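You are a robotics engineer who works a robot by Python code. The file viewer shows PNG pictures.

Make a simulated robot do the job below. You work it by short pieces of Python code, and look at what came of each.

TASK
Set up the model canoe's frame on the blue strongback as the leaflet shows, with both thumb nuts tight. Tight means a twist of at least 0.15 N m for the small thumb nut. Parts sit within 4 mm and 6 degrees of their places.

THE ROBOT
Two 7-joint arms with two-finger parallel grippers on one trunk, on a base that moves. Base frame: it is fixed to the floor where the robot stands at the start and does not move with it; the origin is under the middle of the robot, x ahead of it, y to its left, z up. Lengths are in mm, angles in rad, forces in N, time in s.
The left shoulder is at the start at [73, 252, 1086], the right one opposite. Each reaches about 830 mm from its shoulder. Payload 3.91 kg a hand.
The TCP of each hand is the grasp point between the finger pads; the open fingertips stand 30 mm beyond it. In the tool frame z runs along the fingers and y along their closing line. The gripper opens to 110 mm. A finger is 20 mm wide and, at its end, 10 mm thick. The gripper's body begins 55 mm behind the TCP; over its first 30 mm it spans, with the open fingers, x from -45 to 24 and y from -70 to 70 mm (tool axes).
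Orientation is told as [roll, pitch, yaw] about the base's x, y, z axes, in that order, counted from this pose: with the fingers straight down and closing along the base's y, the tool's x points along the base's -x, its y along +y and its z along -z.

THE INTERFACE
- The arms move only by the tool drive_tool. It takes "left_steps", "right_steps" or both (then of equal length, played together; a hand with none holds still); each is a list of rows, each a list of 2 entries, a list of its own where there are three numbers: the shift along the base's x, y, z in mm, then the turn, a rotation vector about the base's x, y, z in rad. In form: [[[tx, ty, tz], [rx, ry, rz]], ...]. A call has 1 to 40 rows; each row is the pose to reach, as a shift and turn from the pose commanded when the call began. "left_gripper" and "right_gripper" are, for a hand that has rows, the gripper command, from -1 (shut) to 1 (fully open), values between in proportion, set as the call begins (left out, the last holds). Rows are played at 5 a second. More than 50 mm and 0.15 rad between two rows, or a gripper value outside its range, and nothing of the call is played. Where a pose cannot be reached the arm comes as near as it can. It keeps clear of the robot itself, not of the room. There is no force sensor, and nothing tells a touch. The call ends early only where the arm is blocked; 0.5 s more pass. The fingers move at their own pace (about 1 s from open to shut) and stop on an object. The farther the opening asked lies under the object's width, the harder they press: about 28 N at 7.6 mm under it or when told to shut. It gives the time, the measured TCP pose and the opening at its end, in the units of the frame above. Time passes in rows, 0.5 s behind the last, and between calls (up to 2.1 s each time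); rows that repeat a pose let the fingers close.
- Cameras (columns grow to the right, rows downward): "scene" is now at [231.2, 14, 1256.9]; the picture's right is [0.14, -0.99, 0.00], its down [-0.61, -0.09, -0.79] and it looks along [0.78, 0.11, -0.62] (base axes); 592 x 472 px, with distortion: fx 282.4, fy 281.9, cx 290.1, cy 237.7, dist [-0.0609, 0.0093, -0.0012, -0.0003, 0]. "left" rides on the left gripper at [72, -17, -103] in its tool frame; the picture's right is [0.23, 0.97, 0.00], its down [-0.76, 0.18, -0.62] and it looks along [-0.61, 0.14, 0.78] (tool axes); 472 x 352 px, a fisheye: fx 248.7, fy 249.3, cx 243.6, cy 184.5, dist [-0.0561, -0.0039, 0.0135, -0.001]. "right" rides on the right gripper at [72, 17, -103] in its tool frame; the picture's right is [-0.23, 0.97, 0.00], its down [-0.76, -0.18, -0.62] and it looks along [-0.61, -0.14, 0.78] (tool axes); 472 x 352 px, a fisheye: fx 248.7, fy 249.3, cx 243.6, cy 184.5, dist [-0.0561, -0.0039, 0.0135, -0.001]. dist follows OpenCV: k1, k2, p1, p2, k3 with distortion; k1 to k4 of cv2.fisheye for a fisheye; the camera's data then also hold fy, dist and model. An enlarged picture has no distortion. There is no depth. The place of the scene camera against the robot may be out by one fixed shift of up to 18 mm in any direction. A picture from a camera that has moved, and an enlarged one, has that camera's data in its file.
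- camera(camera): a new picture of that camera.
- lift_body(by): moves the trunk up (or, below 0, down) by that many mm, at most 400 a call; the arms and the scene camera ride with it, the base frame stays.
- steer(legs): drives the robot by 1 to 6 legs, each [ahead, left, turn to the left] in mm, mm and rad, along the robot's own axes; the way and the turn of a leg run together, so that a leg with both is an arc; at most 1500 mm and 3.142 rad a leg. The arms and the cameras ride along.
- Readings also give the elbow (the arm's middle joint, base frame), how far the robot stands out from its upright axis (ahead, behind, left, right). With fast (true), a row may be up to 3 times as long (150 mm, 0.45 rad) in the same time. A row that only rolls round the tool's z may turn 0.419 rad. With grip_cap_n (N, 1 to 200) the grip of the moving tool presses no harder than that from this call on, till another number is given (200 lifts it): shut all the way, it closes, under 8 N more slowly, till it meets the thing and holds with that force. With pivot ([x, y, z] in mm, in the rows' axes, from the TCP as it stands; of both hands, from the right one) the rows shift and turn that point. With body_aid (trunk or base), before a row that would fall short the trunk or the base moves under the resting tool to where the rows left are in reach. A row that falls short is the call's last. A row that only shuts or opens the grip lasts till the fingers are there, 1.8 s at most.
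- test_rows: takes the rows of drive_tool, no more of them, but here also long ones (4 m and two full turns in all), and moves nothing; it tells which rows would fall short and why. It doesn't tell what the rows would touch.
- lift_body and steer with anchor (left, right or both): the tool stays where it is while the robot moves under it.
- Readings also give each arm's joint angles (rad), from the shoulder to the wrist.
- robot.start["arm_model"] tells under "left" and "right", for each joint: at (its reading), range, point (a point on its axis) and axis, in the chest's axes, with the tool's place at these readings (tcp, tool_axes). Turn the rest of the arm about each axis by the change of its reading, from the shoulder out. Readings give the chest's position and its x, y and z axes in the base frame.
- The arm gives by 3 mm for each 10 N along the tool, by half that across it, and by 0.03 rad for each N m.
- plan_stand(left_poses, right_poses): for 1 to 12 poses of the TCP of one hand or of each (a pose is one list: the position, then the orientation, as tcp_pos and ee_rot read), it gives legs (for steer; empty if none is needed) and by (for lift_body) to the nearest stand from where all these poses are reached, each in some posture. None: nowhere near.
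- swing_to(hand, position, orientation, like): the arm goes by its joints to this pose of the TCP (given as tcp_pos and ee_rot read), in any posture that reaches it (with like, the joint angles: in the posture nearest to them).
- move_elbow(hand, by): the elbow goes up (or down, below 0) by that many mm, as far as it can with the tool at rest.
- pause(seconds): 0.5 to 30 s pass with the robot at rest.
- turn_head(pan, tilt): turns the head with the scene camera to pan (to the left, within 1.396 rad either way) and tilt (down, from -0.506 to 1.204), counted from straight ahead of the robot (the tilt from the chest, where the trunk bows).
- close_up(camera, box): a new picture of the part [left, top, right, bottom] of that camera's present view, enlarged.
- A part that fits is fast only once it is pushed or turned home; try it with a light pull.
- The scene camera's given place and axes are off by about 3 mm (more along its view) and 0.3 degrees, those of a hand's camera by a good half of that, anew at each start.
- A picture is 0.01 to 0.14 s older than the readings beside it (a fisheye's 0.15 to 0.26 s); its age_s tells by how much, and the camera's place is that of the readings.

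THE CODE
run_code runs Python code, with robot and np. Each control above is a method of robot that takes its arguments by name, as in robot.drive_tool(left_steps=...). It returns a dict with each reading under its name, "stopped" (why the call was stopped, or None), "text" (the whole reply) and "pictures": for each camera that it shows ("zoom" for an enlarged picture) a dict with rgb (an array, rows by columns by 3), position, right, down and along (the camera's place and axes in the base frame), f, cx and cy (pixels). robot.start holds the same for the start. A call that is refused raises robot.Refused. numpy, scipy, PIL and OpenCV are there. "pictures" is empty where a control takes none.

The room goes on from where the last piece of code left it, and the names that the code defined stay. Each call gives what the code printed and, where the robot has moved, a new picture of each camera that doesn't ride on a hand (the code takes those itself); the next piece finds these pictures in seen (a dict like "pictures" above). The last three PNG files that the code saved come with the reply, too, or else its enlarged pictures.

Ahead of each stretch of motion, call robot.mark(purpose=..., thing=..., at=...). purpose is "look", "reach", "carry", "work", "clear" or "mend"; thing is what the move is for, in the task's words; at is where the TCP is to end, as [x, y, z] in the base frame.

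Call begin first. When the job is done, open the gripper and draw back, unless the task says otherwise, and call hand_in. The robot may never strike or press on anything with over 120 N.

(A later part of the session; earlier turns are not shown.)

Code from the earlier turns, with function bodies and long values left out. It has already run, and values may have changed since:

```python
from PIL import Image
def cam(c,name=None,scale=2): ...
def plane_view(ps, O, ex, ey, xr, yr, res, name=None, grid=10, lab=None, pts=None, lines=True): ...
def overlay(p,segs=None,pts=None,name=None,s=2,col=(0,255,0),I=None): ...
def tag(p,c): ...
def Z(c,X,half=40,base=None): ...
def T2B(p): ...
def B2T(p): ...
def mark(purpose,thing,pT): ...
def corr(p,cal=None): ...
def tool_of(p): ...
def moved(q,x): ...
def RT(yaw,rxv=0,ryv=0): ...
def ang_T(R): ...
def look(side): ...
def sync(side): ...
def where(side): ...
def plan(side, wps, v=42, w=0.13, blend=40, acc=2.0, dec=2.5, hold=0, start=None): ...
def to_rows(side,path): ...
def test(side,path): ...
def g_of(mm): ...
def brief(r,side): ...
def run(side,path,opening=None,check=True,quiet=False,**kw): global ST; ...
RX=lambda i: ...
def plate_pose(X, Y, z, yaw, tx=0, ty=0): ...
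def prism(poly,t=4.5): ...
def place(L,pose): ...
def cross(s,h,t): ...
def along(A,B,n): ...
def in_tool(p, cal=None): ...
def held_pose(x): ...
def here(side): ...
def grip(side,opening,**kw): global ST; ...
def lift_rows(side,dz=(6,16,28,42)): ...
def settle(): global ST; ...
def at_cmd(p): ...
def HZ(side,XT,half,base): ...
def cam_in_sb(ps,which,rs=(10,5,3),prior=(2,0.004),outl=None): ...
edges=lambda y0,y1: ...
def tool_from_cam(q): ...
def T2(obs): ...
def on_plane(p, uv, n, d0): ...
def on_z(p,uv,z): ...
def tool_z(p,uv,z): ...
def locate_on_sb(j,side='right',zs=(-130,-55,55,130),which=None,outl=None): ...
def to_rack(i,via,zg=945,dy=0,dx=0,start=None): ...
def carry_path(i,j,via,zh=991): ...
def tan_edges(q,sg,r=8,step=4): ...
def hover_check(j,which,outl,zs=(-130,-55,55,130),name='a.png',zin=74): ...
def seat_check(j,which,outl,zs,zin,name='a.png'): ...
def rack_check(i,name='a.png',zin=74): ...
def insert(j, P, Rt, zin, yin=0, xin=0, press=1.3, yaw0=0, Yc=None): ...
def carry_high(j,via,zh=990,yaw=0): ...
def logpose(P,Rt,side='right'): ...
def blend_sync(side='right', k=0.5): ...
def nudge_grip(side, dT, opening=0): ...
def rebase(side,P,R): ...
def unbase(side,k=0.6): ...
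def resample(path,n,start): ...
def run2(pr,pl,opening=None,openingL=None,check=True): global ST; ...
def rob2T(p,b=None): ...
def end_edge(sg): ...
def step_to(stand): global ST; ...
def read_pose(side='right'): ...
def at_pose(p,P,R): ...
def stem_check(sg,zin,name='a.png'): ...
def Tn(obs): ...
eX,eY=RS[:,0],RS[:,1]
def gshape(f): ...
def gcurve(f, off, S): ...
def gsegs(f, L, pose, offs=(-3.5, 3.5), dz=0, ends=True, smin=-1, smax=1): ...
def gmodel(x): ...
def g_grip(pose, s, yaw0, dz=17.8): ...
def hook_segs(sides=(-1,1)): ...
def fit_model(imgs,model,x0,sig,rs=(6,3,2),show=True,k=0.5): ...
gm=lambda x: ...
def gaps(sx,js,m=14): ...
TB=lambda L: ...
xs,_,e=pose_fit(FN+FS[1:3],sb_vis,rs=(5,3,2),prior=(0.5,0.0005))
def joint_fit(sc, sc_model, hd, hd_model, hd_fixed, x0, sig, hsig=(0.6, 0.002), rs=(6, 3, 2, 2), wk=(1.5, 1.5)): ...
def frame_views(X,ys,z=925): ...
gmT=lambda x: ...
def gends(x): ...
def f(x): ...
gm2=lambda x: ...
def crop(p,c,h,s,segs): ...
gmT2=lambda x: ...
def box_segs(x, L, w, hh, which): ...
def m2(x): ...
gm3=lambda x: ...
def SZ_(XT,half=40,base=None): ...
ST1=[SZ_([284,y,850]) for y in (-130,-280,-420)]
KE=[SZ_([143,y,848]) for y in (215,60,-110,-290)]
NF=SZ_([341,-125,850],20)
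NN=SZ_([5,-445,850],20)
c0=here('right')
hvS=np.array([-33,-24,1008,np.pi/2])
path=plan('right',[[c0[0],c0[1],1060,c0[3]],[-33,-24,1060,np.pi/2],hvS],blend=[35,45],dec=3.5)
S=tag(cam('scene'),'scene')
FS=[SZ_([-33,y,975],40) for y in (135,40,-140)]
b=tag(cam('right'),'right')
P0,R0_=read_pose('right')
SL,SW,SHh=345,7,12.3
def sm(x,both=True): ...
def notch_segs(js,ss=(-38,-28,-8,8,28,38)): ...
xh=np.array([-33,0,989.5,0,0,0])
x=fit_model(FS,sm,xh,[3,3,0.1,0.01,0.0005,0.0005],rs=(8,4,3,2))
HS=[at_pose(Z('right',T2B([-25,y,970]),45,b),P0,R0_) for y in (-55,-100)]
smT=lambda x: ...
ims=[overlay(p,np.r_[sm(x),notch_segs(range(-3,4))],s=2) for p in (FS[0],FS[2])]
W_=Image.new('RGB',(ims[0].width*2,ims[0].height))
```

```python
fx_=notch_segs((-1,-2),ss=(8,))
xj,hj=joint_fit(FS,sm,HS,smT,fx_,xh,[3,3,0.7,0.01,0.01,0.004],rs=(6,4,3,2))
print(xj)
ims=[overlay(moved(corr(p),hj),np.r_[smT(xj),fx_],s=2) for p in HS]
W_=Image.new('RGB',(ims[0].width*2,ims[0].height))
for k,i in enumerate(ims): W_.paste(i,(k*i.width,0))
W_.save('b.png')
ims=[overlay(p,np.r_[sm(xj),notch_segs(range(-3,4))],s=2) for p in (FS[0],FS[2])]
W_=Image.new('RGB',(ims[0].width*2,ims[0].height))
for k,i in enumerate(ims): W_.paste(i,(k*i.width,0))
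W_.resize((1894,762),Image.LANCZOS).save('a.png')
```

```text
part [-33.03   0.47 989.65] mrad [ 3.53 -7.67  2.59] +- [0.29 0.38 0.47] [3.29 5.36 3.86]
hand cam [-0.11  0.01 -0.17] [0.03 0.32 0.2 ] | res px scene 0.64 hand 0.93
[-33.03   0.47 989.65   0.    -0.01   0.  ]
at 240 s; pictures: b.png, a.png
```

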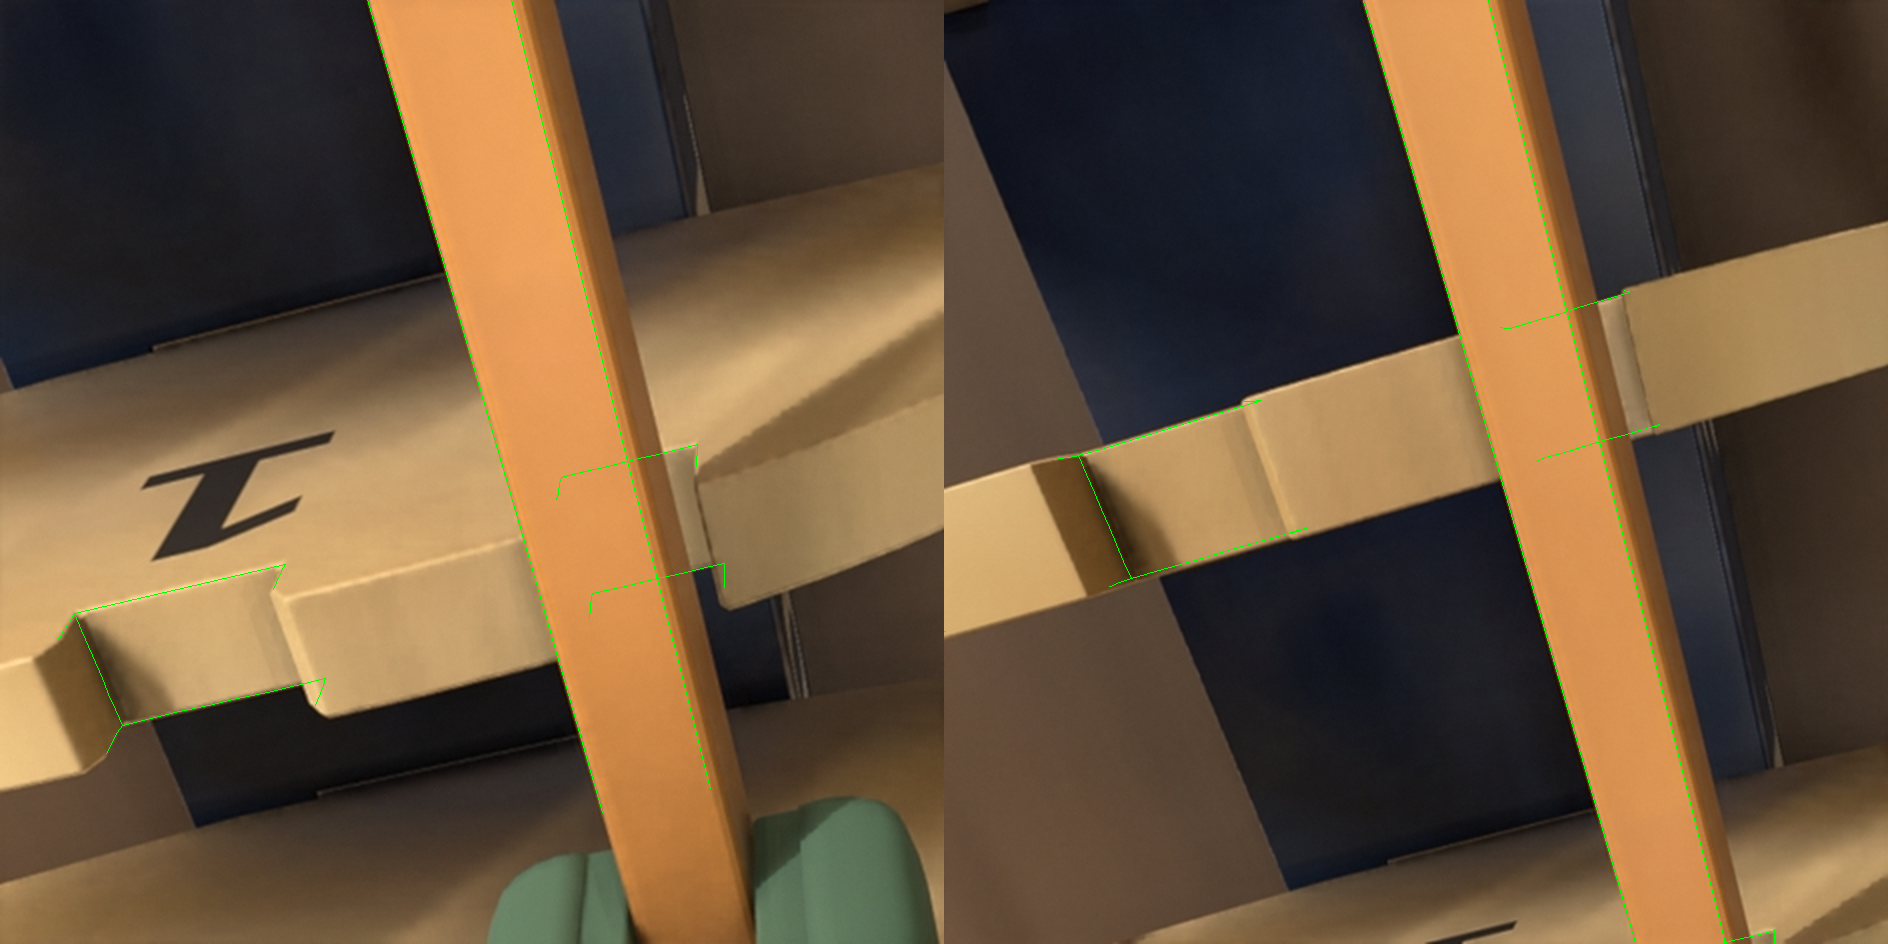

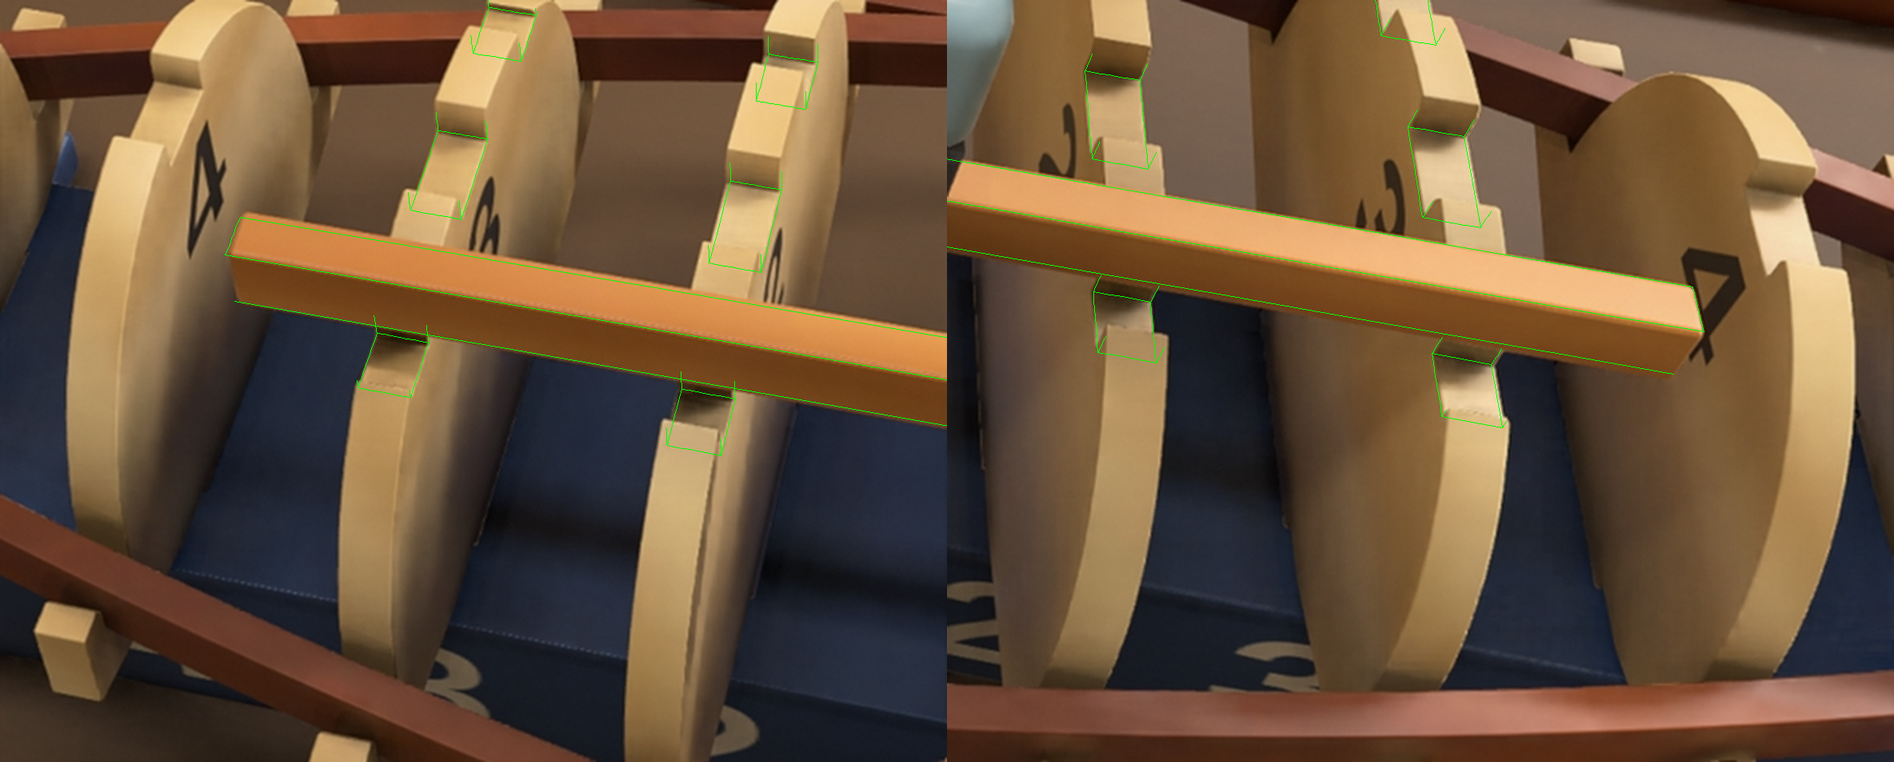

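```python
c0=here('right')
mark('carry','first stringer',c0[:3]+[0,0,-18.6])
run('right',[c0+np.array([0,0,dz,-0.0035,0.004,0]) for dz in (-2,-6,-10,-13.5,-16.5,-18.6)])
settle()
S=tag(cam('scene'),'scene')
FS=[SZ_([-33,y,965],40) for y in (135,40,-140)]
b=tag(cam('right'),'right'); P0,R0_=read_pose('right'); print(B2T(P0),(np.array(ang_T(R0_))-[np.pi/2,0,0])*1000,here('right'))
HS=[at_pose(Z('right',T2B([-25,y,965]),45,b),P0,R0_) for y in (-55,-100)]
xh=np.array([-33,0,958.9+SHh,0,0,0])
ims=[overlay(corr(p),np.r_[smT(xh),fx_],s=2) for p in HS]
W_=Image.new('RGB',(ims[0].width*2,ims[0].height))
for k,i in enumerate(ims): W_.paste(i,(k*i.width,0))
W_.save('b.png')
ims=[overlay(p,np.r_[sm(xh)],s=2) for p in (FS[0],FS[2])]
W_=Image.new('RGB',(ims[0].width*2,ims[0].height))
for k,i in enumerate(ims): W_.paste(i,(k*i.width,0))
W_.resize((1894,762),Image.LANCZOS).save('a.png')
```

```text
t 241.9 stopped None | tcp [-33.09 -25.   991.8 ] open 6.7 | q [ 1.51  0.86 -1.53  2.23  1.36 -1.55  0.25] elbow [  16. -327. 1193.] chest z 1250.9
[-32.97 -24.81 992.14] [ 4.04  3.8  -0.22] [-33.   -24.   989.4    1.57   0.    -0.  ]
at 242 s; pictures: scene, b.png, a.png
```

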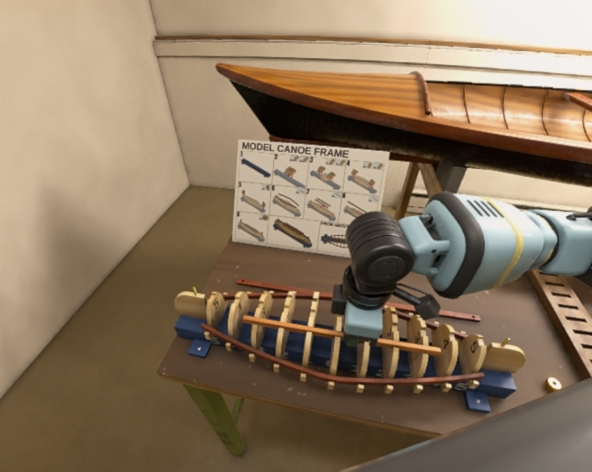

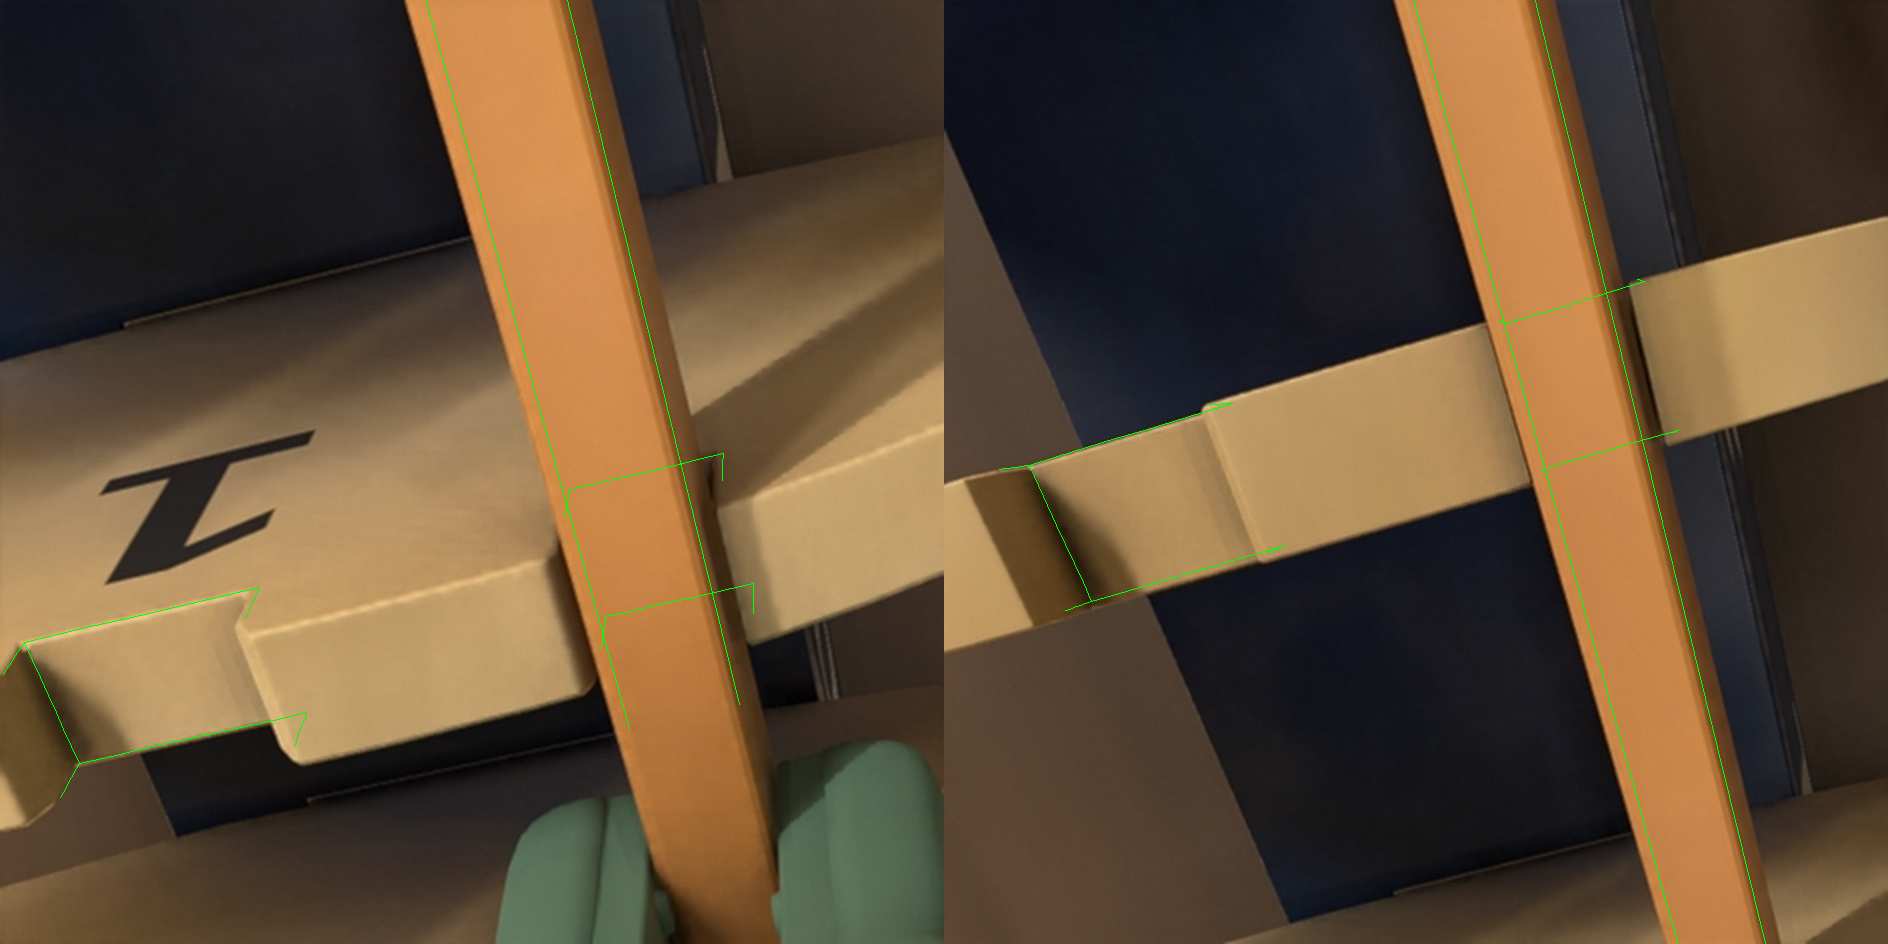

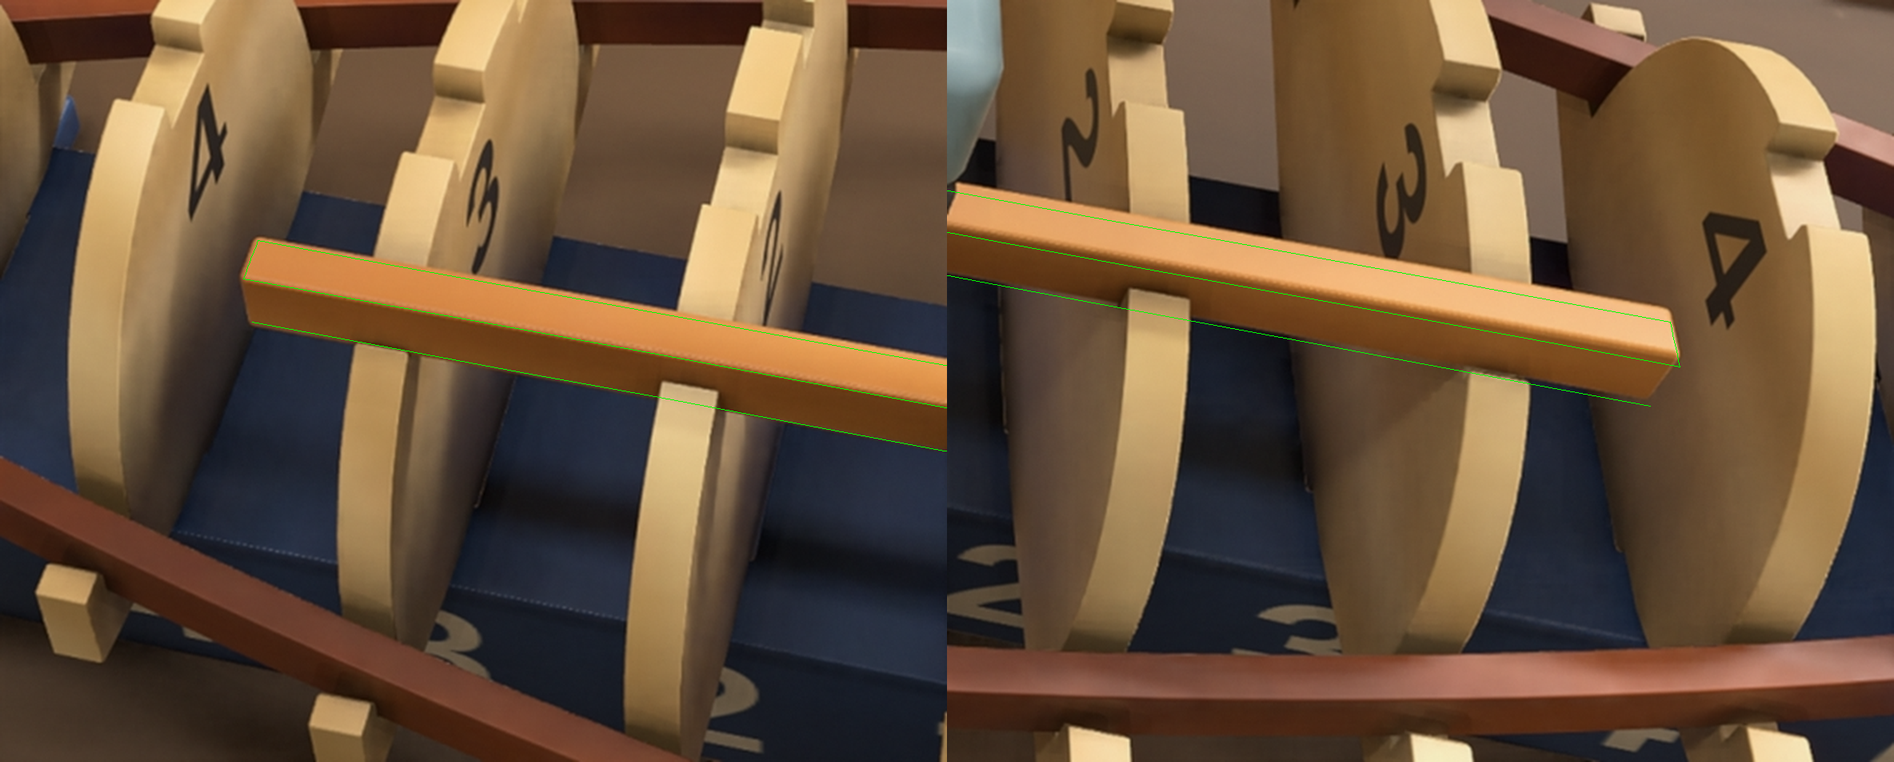

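```python
wh1=[((s_,-1,0),(s_,1,0)) for s_ in (-1,1)]+[((-1,-1,1),(-1,1,1))]+[((-1,e,0),(1,e,0)) for e in (-1,1)]
def m1(x): return box_segs(np.array([x[0],x[1],839.4+x[2],x[3],0,0]),x[5],x[4],x[2],wh1)
x=fit_model(ST1,m1,np.array([282.5,-275,12.3,-0.005,7,345]),[5,3,2,0.02,1,3],rs=(6,3,2)); print(x,x[3]*1000); xs1=x
c0=here('right')
y1=np.pi/2+x[3]
gp=np.array([x[0]-25*x[3],x[1]+25,871])
path=plan('right',[[c0[0],c0[1],1040,c0[3]],[*gp[:2],1020,y1],[*gp,y1]],blend=[25,90],dec=3.5)
print(len(path),test('right',path)); print(np.round(np.array(path)[:,:3]))
```

```text
fit [ 282.61 -275.27   12.69] mrad [ -0.61 776.8  133.08] res 0.11 207
[ 282.61 -275.27   12.69   -0.01    7.78  345.13] -5.614889667214524
16 every row is in reach
[[ -33.  -24. 1000.]
 [ -30.  -26. 1030.]
 [   1.  -48. 1038.]
 [  34.  -72. 1036.]
 [  68.  -96. 1034.]
 [ 101. -120. 1032.]
 [ 134. -144. 1029.]
 [ 168. -168. 1027.]
 [ 201. -192. 1025.]
 [ 234. -216. 1020.]
 [ 263. -236. 1000.]
 [ 279. -248.  965.]
 [ 283. -250.  924.]
 [ 283. -250.  895.]
 [ 283. -250.  877.]
 [ 283. -250.  871.]]
at 242 s; pictures: scene
```

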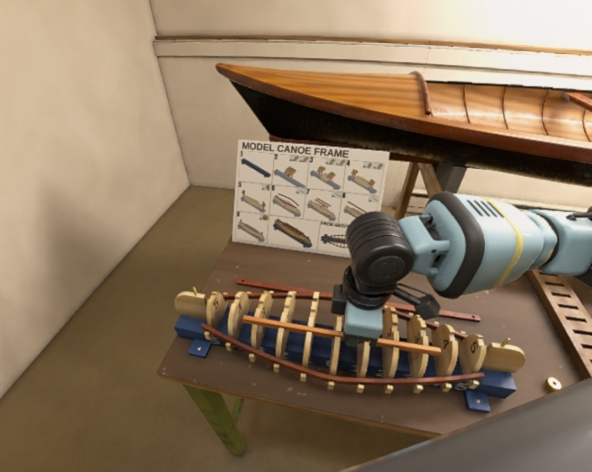

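```python
mark('clear','first stringer',[c0[0],c0[1],1030])
grip('right',22)
mark('reach','second stringer',gp)
run('right',path)
settle()
b=tag(cam('right'),'right'); P0,R0_=read_pose('right'); print(B2T(P0),(np.array(ang_T(R0_))-[y1,0,0])*1000); pick1=(B2T(P0),np.array(ang_T(R0_)))
overlay(corr(at_pose(b,P0,R0_)),m1(xs1),s=2,name='b.png')
S=tag(cam('scene'),'scene')
FS=[SZ_([-33,y,965],40) for y in (135,0,-140)]
SW,SHh=7.8,12.4
def smF(x):
    wh=[((s_,-1,0),(s_,1,0)) for s_ in (-1,1)]+[((-1,e,0),(1,e,0)) for e in (-1,1)]
    return box_segs(np.array(x,float),SL,SW,SHh,wh)
xh=np.array([-33,0,958.9+SHh,0,0,0])
x=fit_model(FS,smF,xh,[3,3,0.1,0.01,0.0005,0.0005],rs=(6,4,3,2))
ims=[overlay(p,smF(x),s=1) for p in FS]
W_=Image.new('RGB',(592*3,476))
for k,i in enumerate(ims): W_.paste(i,(k*592,0))
W_.save('a.png')
```

```text
t 243.0 stopped None | tcp [-32.01 -24.47 989.8 ] open 21.9 | q [ 1.51  0.86 -1.53  2.23  1.35 -1.55  0.25] elbow [  16. -332. 1192.] chest z 1250.7
t 246.7 stopped None | tcp [ 282.55 -250.43  871.3 ] open 21.9 | q [ 1.36  0.87 -1.46  0.84  1.52 -1.25 -1.17] elbow [   6. -340. 1158.] chest z 1250.9
[ 282.35 -250.93  872.01] [10.04  2.79 -0.22]
fit [-31.94  -0.26 971.3 ] mrad [ 5.38 -0.    0.02] res 0.36 95
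at 247 s; pictures: scene, b.png, a.png
```

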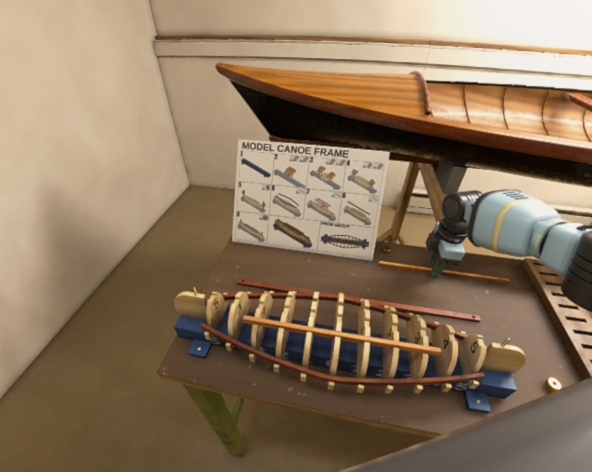

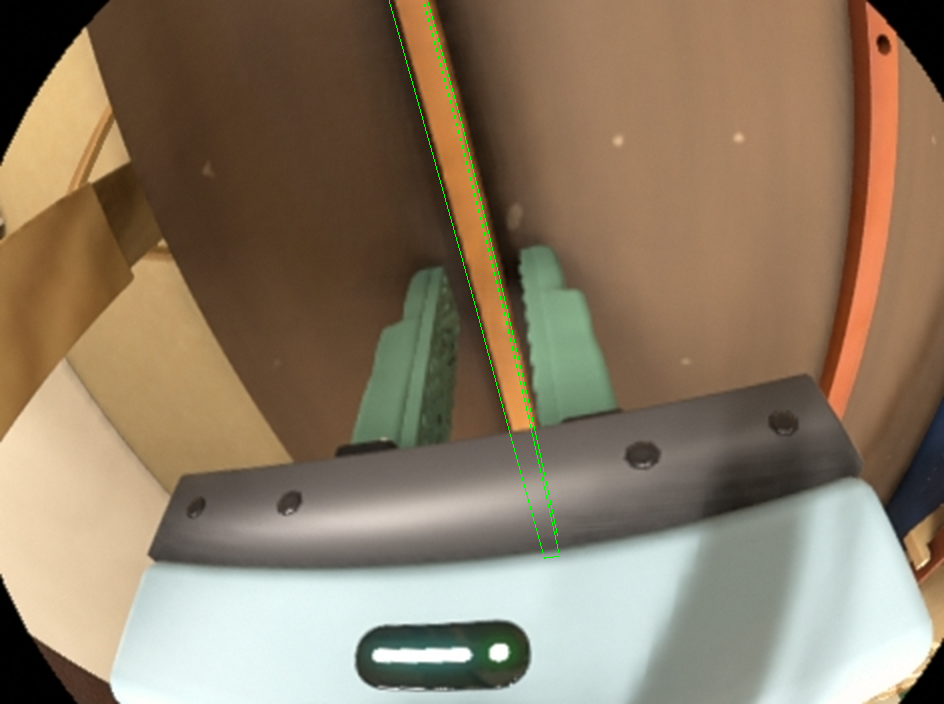

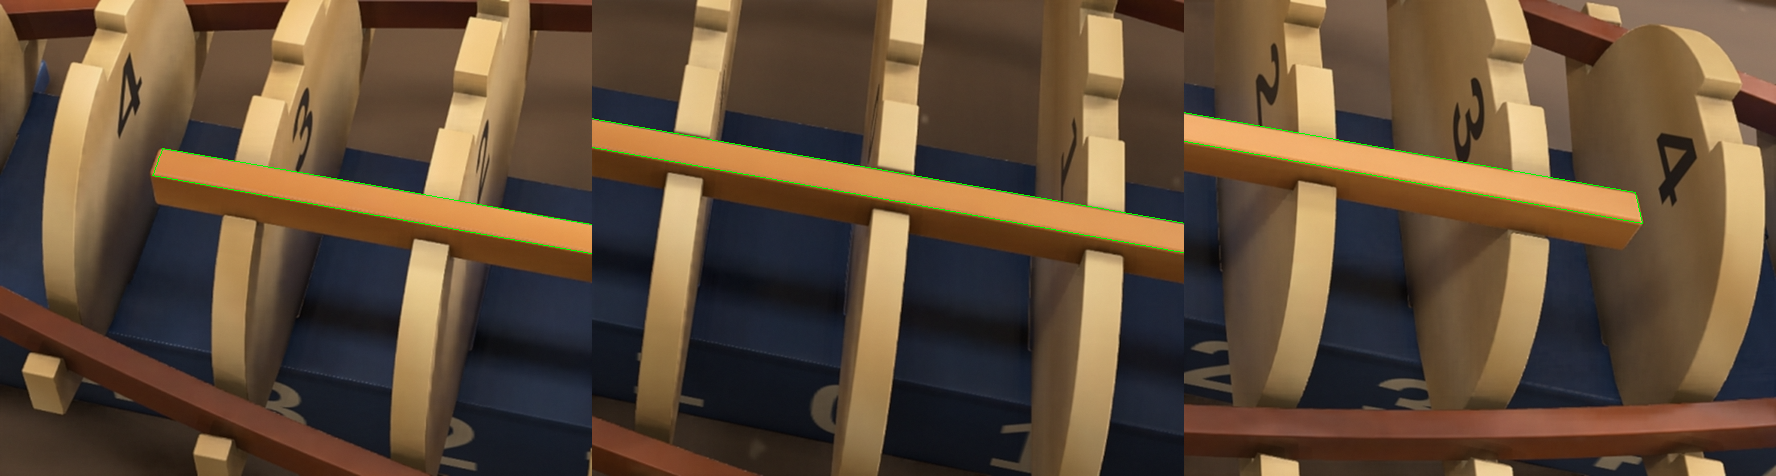

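```python
E2=[SZ_([-33,y,968],14) for y in (165,-165)]
def smE(x,a0=0.85):
    wh=[((s_,a,0),(s_,b_,0)) for s_ in (1,) for a,b_ in ((a0,1),(-1,-a0))]+[((-1,a,1),(-1,b_,1)) for a,b_ in ((0.92,1),(-1,-0.92))]+[((-1,e,0),(1,e,0)) for e in (-1,1)]+[((-1,e,0),(-1,e,1)) for e in (-1,1)]
    return box_segs(np.array(x,float),SL,SW,SHh,wh)
xz=fit_model(E2,smE,x,[3,3,3,0.01,0.0005,0.0005],rs=(8,5,3))
E1=[SZ_([283,y,848],12) for y in (-110,-440)]
xt=fit_model(E1,smE,np.array([xs1[0],xs1[1],839.4+SHh,xs1[3],0,0]),[3,3,3,0.01,0.0005,0.0005],rs=(8,5,3))
ims=[overlay(p,np.r_[smE(xz),notch_segs((-3,3))],s=1) for p in E2]+[overlay(p,smE(xt),s=1) for p in E1]
W_=Image.new('RGB',(592*2,476*2))
for k,i in enumerate(ims): W_.paste(i,((k%2)*592,(k//2)*476))
W_.resize((1776,1428),Image.LANCZOS).save('a.png')
```

```text
fit [-32.71   0.23 972.18] mrad [-0.91  0.01  0.17] res 0.52 177
fit [ 282.26 -274.87  852.27] mrad [-0.61  0.05  0.02] res 0.36 123
at 247 s; pictures: a.png
```

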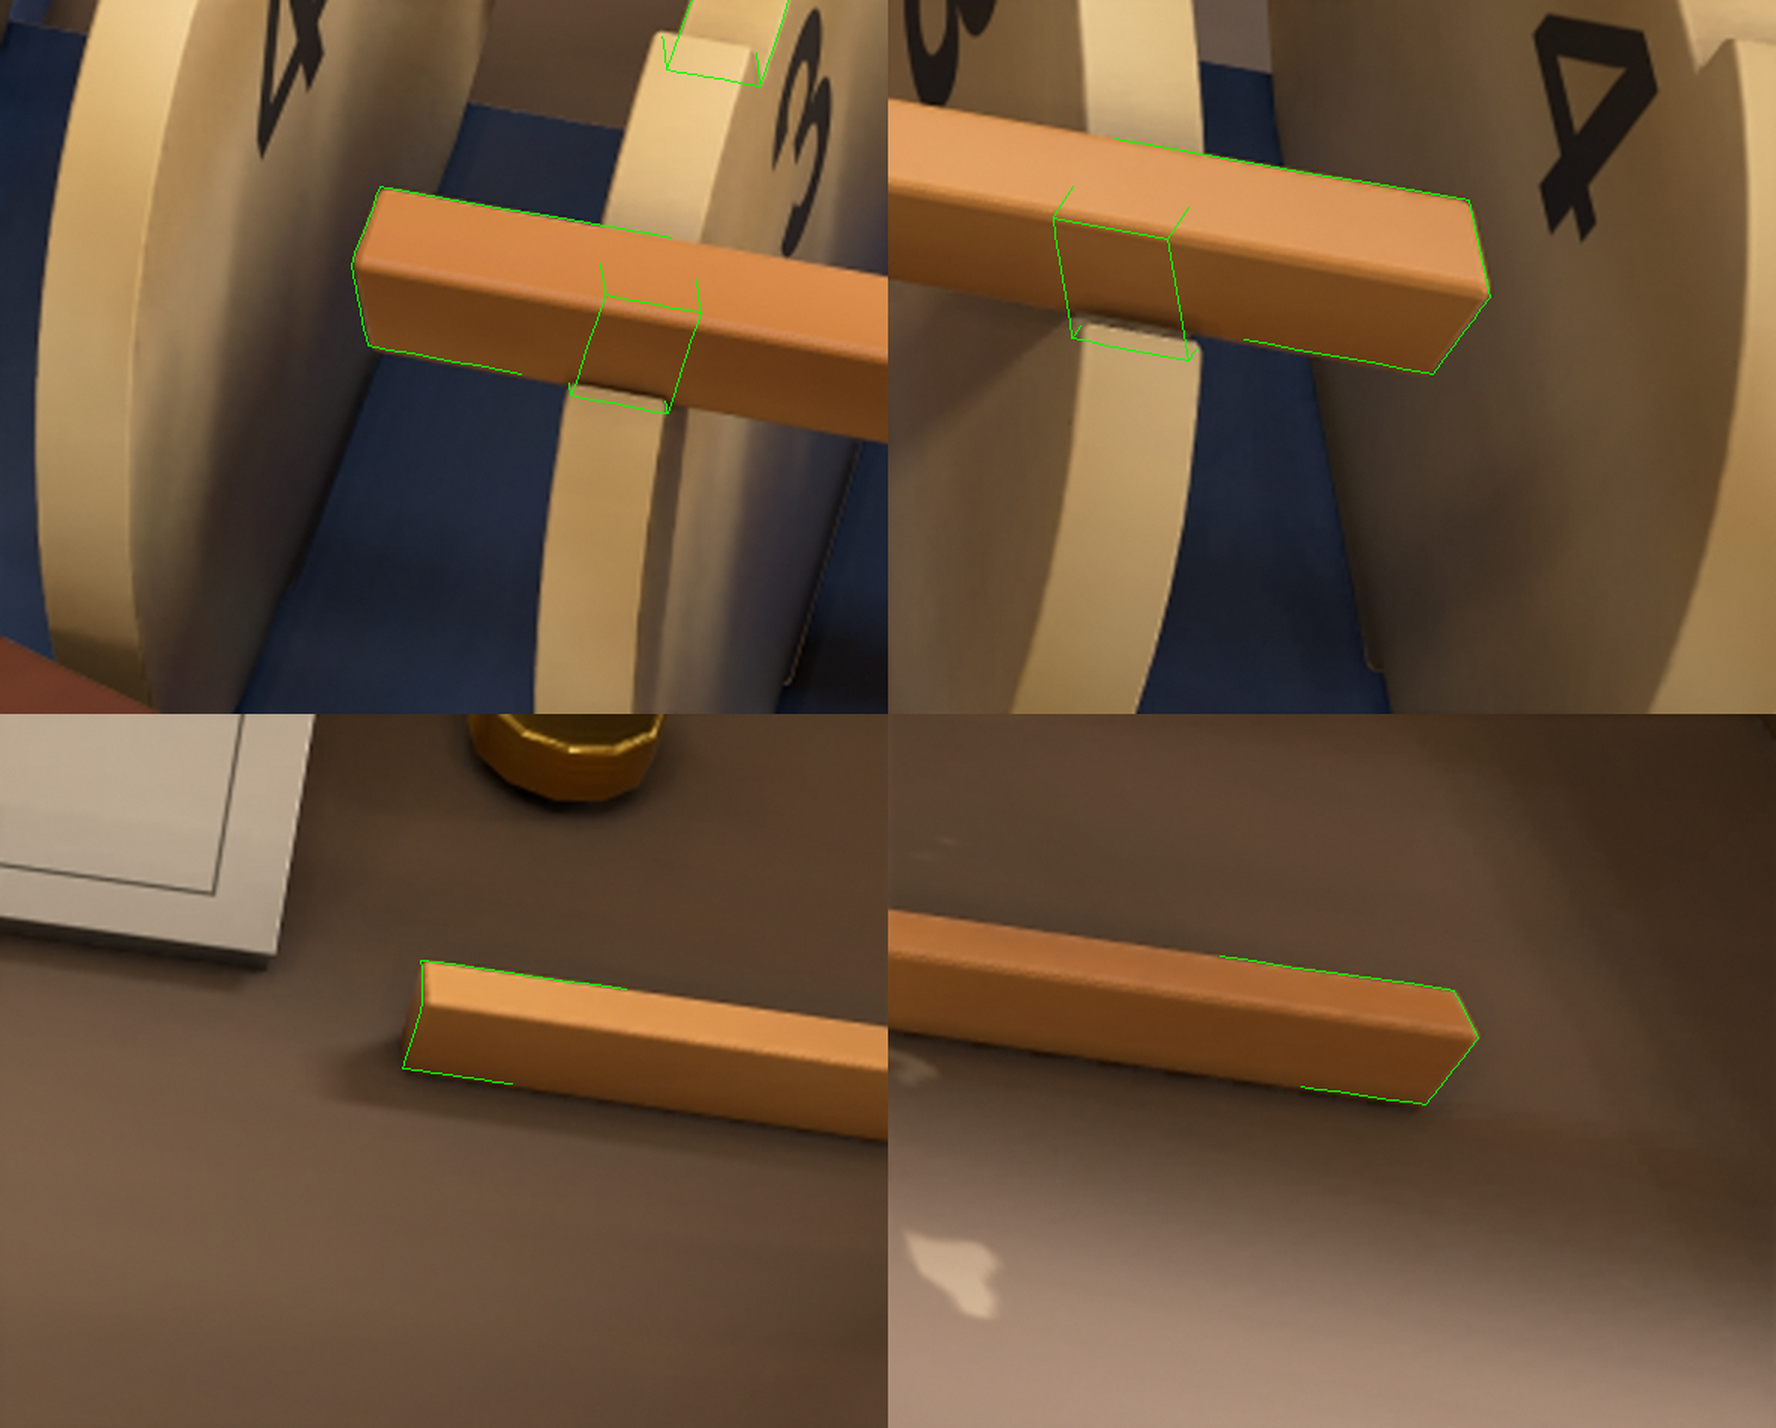

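```python
c0=here('right')
hvS=np.array([33.2,25.3,1006,np.pi/2-0.004,0,0])
path=plan('right',[[c0[0],c0[1],1045,c0[3]],[*hvS[:2],1050,hvS[3]],hvS],blend=[85,38],dec=3.5)
print(len(path),test('right',path)); print(np.round(np.array(path)[:,:3]))
mark('reach','second stringer',c0[:3])
grip('right',0)
mark('carry','second stringer',[33,25,991])
run('right',path)
settle()
S=tag(cam('scene'),'scene')
FS=[SZ_([33,y,975],36) for y in (135,-60,-140)]
b=tag(cam('right'),'right'); P0,R0_=read_pose('right'); print(B2T(P0),(np.array(ang_T(R0_))-[np.pi/2,0,0])*1000)
SW,SHh=7.8,12.8
def sm(x):
    wh=[((s_,a,0),(s_,b_,0)) for s_ in (-1,1) for a,b_ in ((0.45,1),(-1,-0.2))]+[((-1,a,1),(-1,b_,1)) for a,b_ in ((0.45,1),(-1,-0.2))]+[((-1,e,0),(1,e,0)) for e in (-1,1)]
    return box_segs(np.array(x,float),SL,SW,SHh,wh)
xh=np.array([33,0,B2T(P0)[2]-32.3+SHh,0,0,0])
HS=[at_pose(Z('right',T2B([25,y,970]),45,b),P0,R0_) for y in (-5,-50)]
ims=[overlay(p,sm(xh),s=1) for p in FS]
W_=Image.new('RGB',(592*3,476))
for k,i in enumerate(ims): W_.paste(i,(k*592,0))
W_.save('a.png')
smT=lambda x:box_segs(np.array(x,float),SL,SW,SHh,[((s_,-0.6,0),(s_,0.03,0)) for s_ in (-1,1)])
ims=[overlay(corr(p),np.r_[smT(xh),notch_segs((0,-1,-2))],s=2) for p in HS]
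W_=Image.new('RGB',(ims[0].width*2,ims[0].height))
for k,i in enumerate(ims): W_.paste(i,(k*i.width,0))
W_.save('b.png')
```

```text
16 every row is in reach
[[ 283. -250.  881.]
 [ 283. -250.  912.]
 [ 283. -250.  953.]
 [ 280. -247.  993.]
 [ 266. -231. 1028.]
 [ 241. -204. 1044.]
 [ 214. -174. 1046.]
 [ 186. -144. 1047.]
 [ 159. -113. 1047.]
 [ 131.  -83. 1048.]
 [ 104.  -53. 1049.]
 [  76.  -22. 1049.]
 [  49.    8. 1048.]
 [  35.   23. 1029.]
 [  33.   25. 1012.]
 [  33.   25. 1006.]]
t 247.7 stopped None | tcp [ 282.58 -250.34  871.4 ] open 7.1 | q [ 1.36  0.88 -1.47  0.84  1.52 -1.25 -1.17] elbow [   2. -342. 1158.] chest z 1250.8
t 251.4 stopped None | tcp [  33.38   23.71 1006.4 ] open 7.1 | q [ 1.58  0.72 -1.51  1.93  1.43 -1.56  0.08] elbow [  29. -283. 1201.] chest z 1250.6
[  32.86   24.1  1006.04] [ 4.26 -0.82 -1.17]
at 252 s; pictures: scene, a.png, b.png
```

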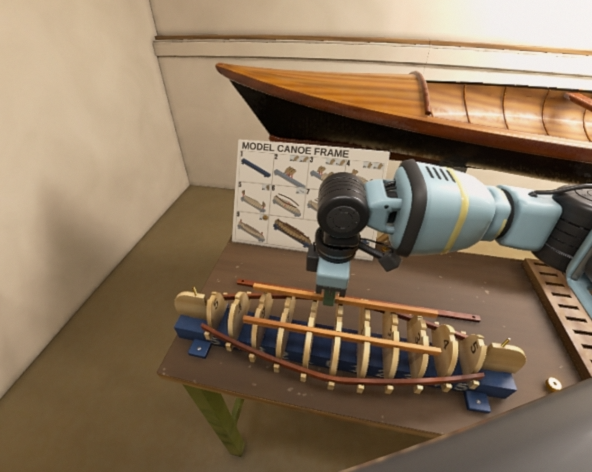

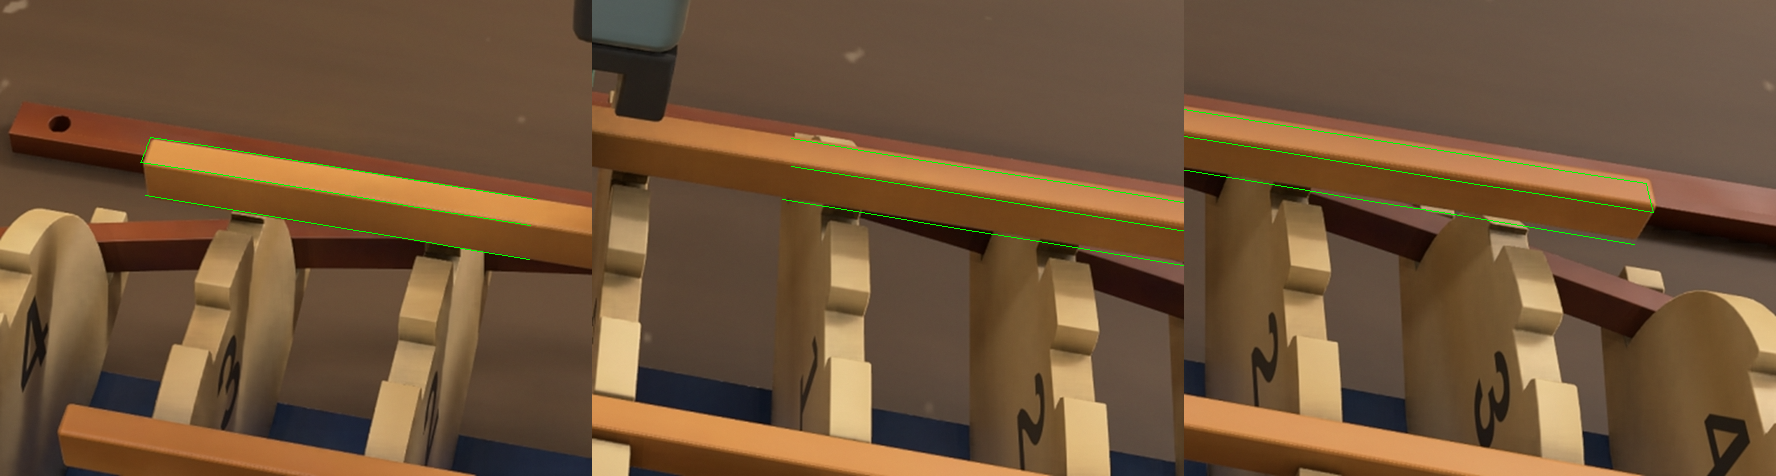

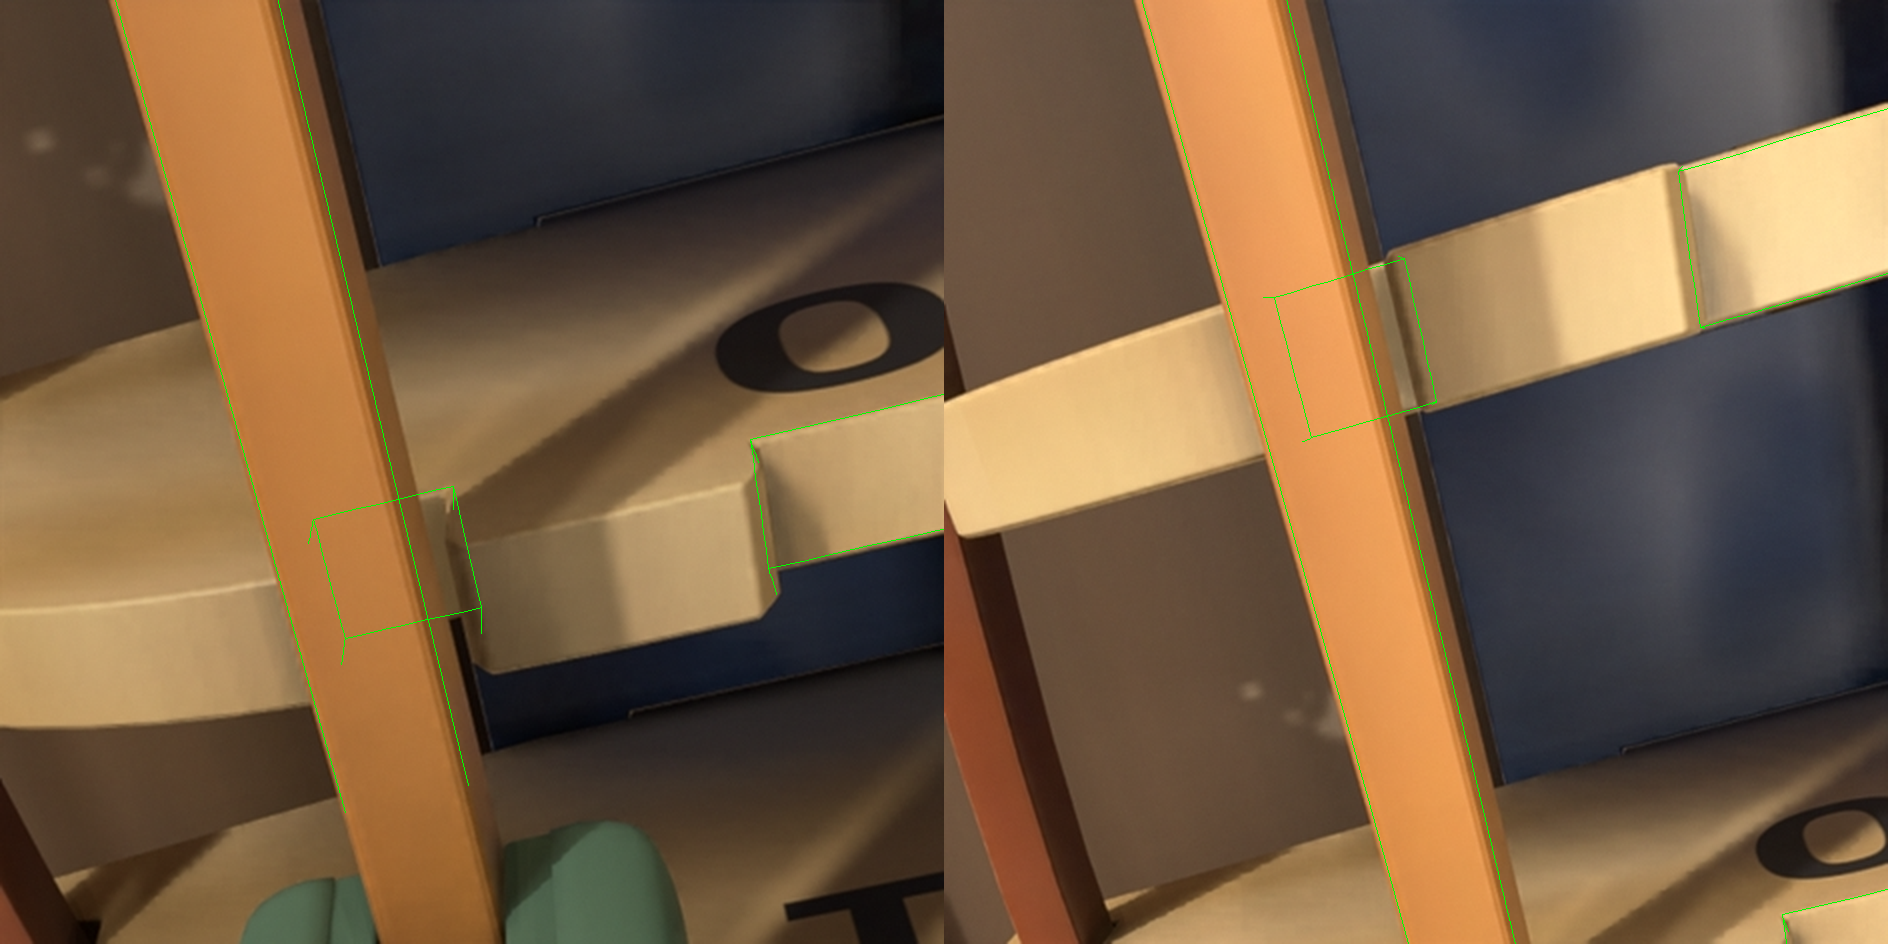

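```python
def nsel(js,items):
    out=[]
    for j in js:
        for s_,z in items: out.append(([s_,50*j-4.3,z],[s_,50*j+4.3,z]))
    return T2B(np.array(out,float).reshape(-1,3)).reshape(-1,2,3)
fx_=nsel((0,-1),[(8,963.9)])
xj,hj=joint_fit(FS,sm,HS,smT,fx_,xh,[3,3,0.7,0.01,0.01,0.004],rs=(6,4,3,2))
x=fit_model(FS,sm,xh,[3,3,0.1,0.01,0.0005,0.0005],rs=(6,4,3,2))
```

```text
part [ 33.68  -0.73 986.5 ] mrad [ 4.68 -0.88  3.36] +- [0.24 0.4  0.31] [3.76 4.9  3.53]
hand cam [0.32 0.   0.27] [ 0.01 -0.77 -0.02] | res px scene 0.23 hand 0.69
fit [ 33.49  -0.63 986.75] mrad [ 5.47 -0.02  0.17] res 0.28 303
at 252 s; pictures: none, as the robot has not moved
```

```python
c0=here('right')
mark('carry','second stringer',c0[:3]+[-0.5,0.6,-15.2])
run('right',[c0+np.array([-0.5,0.6,dz,-0.0055,0,0]) for dz in (-0.5,-2.5,-6,-10,-13.3,-15.2)])
settle()
S=tag(cam('scene'),'scene')
FS=[SZ_([33,y,965],36) for y in (135,-60,-140)]
b=tag(cam('right'),'right'); P0,R0_=read_pose('right'); print(B2T(P0),(np.array(ang_T(R0_))-[np.pi/2,0,0])*1000,here('right'))
HS=[at_pose(Z('right',T2B([25,y,965]),45,b),P0,R0_) for y in (-5,-50)]
xh=np.array([33,0,958.9+SHh,0,0,0])
ims=[overlay(corr(p),np.r_[smT(xh),fx_],s=2) for p in HS]
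W_=Image.new('RGB',(ims[0].width*2,ims[0].height))
for k,i in enumerate(ims): W_.paste(i,(k*i.width,0))
W_.save('b.png')
ims=[overlay(p,np.r_[sm(xh)],s=2) for p in (FS[0],FS[2])]
W_=Image.new('RGB',(ims[0].width*2,ims[0].height))
for k,i in enumerate(ims): W_.paste(i,(k*i.width,0))
W_.resize((1894,762),Image.LANCZOS).save('a.png')
```

```text
t 253.3 stopped None | tcp [ 31.43  25.81 991.9 ] open 7.1 | q [ 1.55  0.72 -1.52  1.92  1.4  -1.54  0.09] elbow [  28. -283. 1193.] chest z 1250.6
[ 31.93  25.07 992.28] [-5.17  0.81 -1.93] [ 32.7   25.9  990.8    1.56  -0.     0.  ]
at 254 s; pictures: scene, b.png, a.png
```

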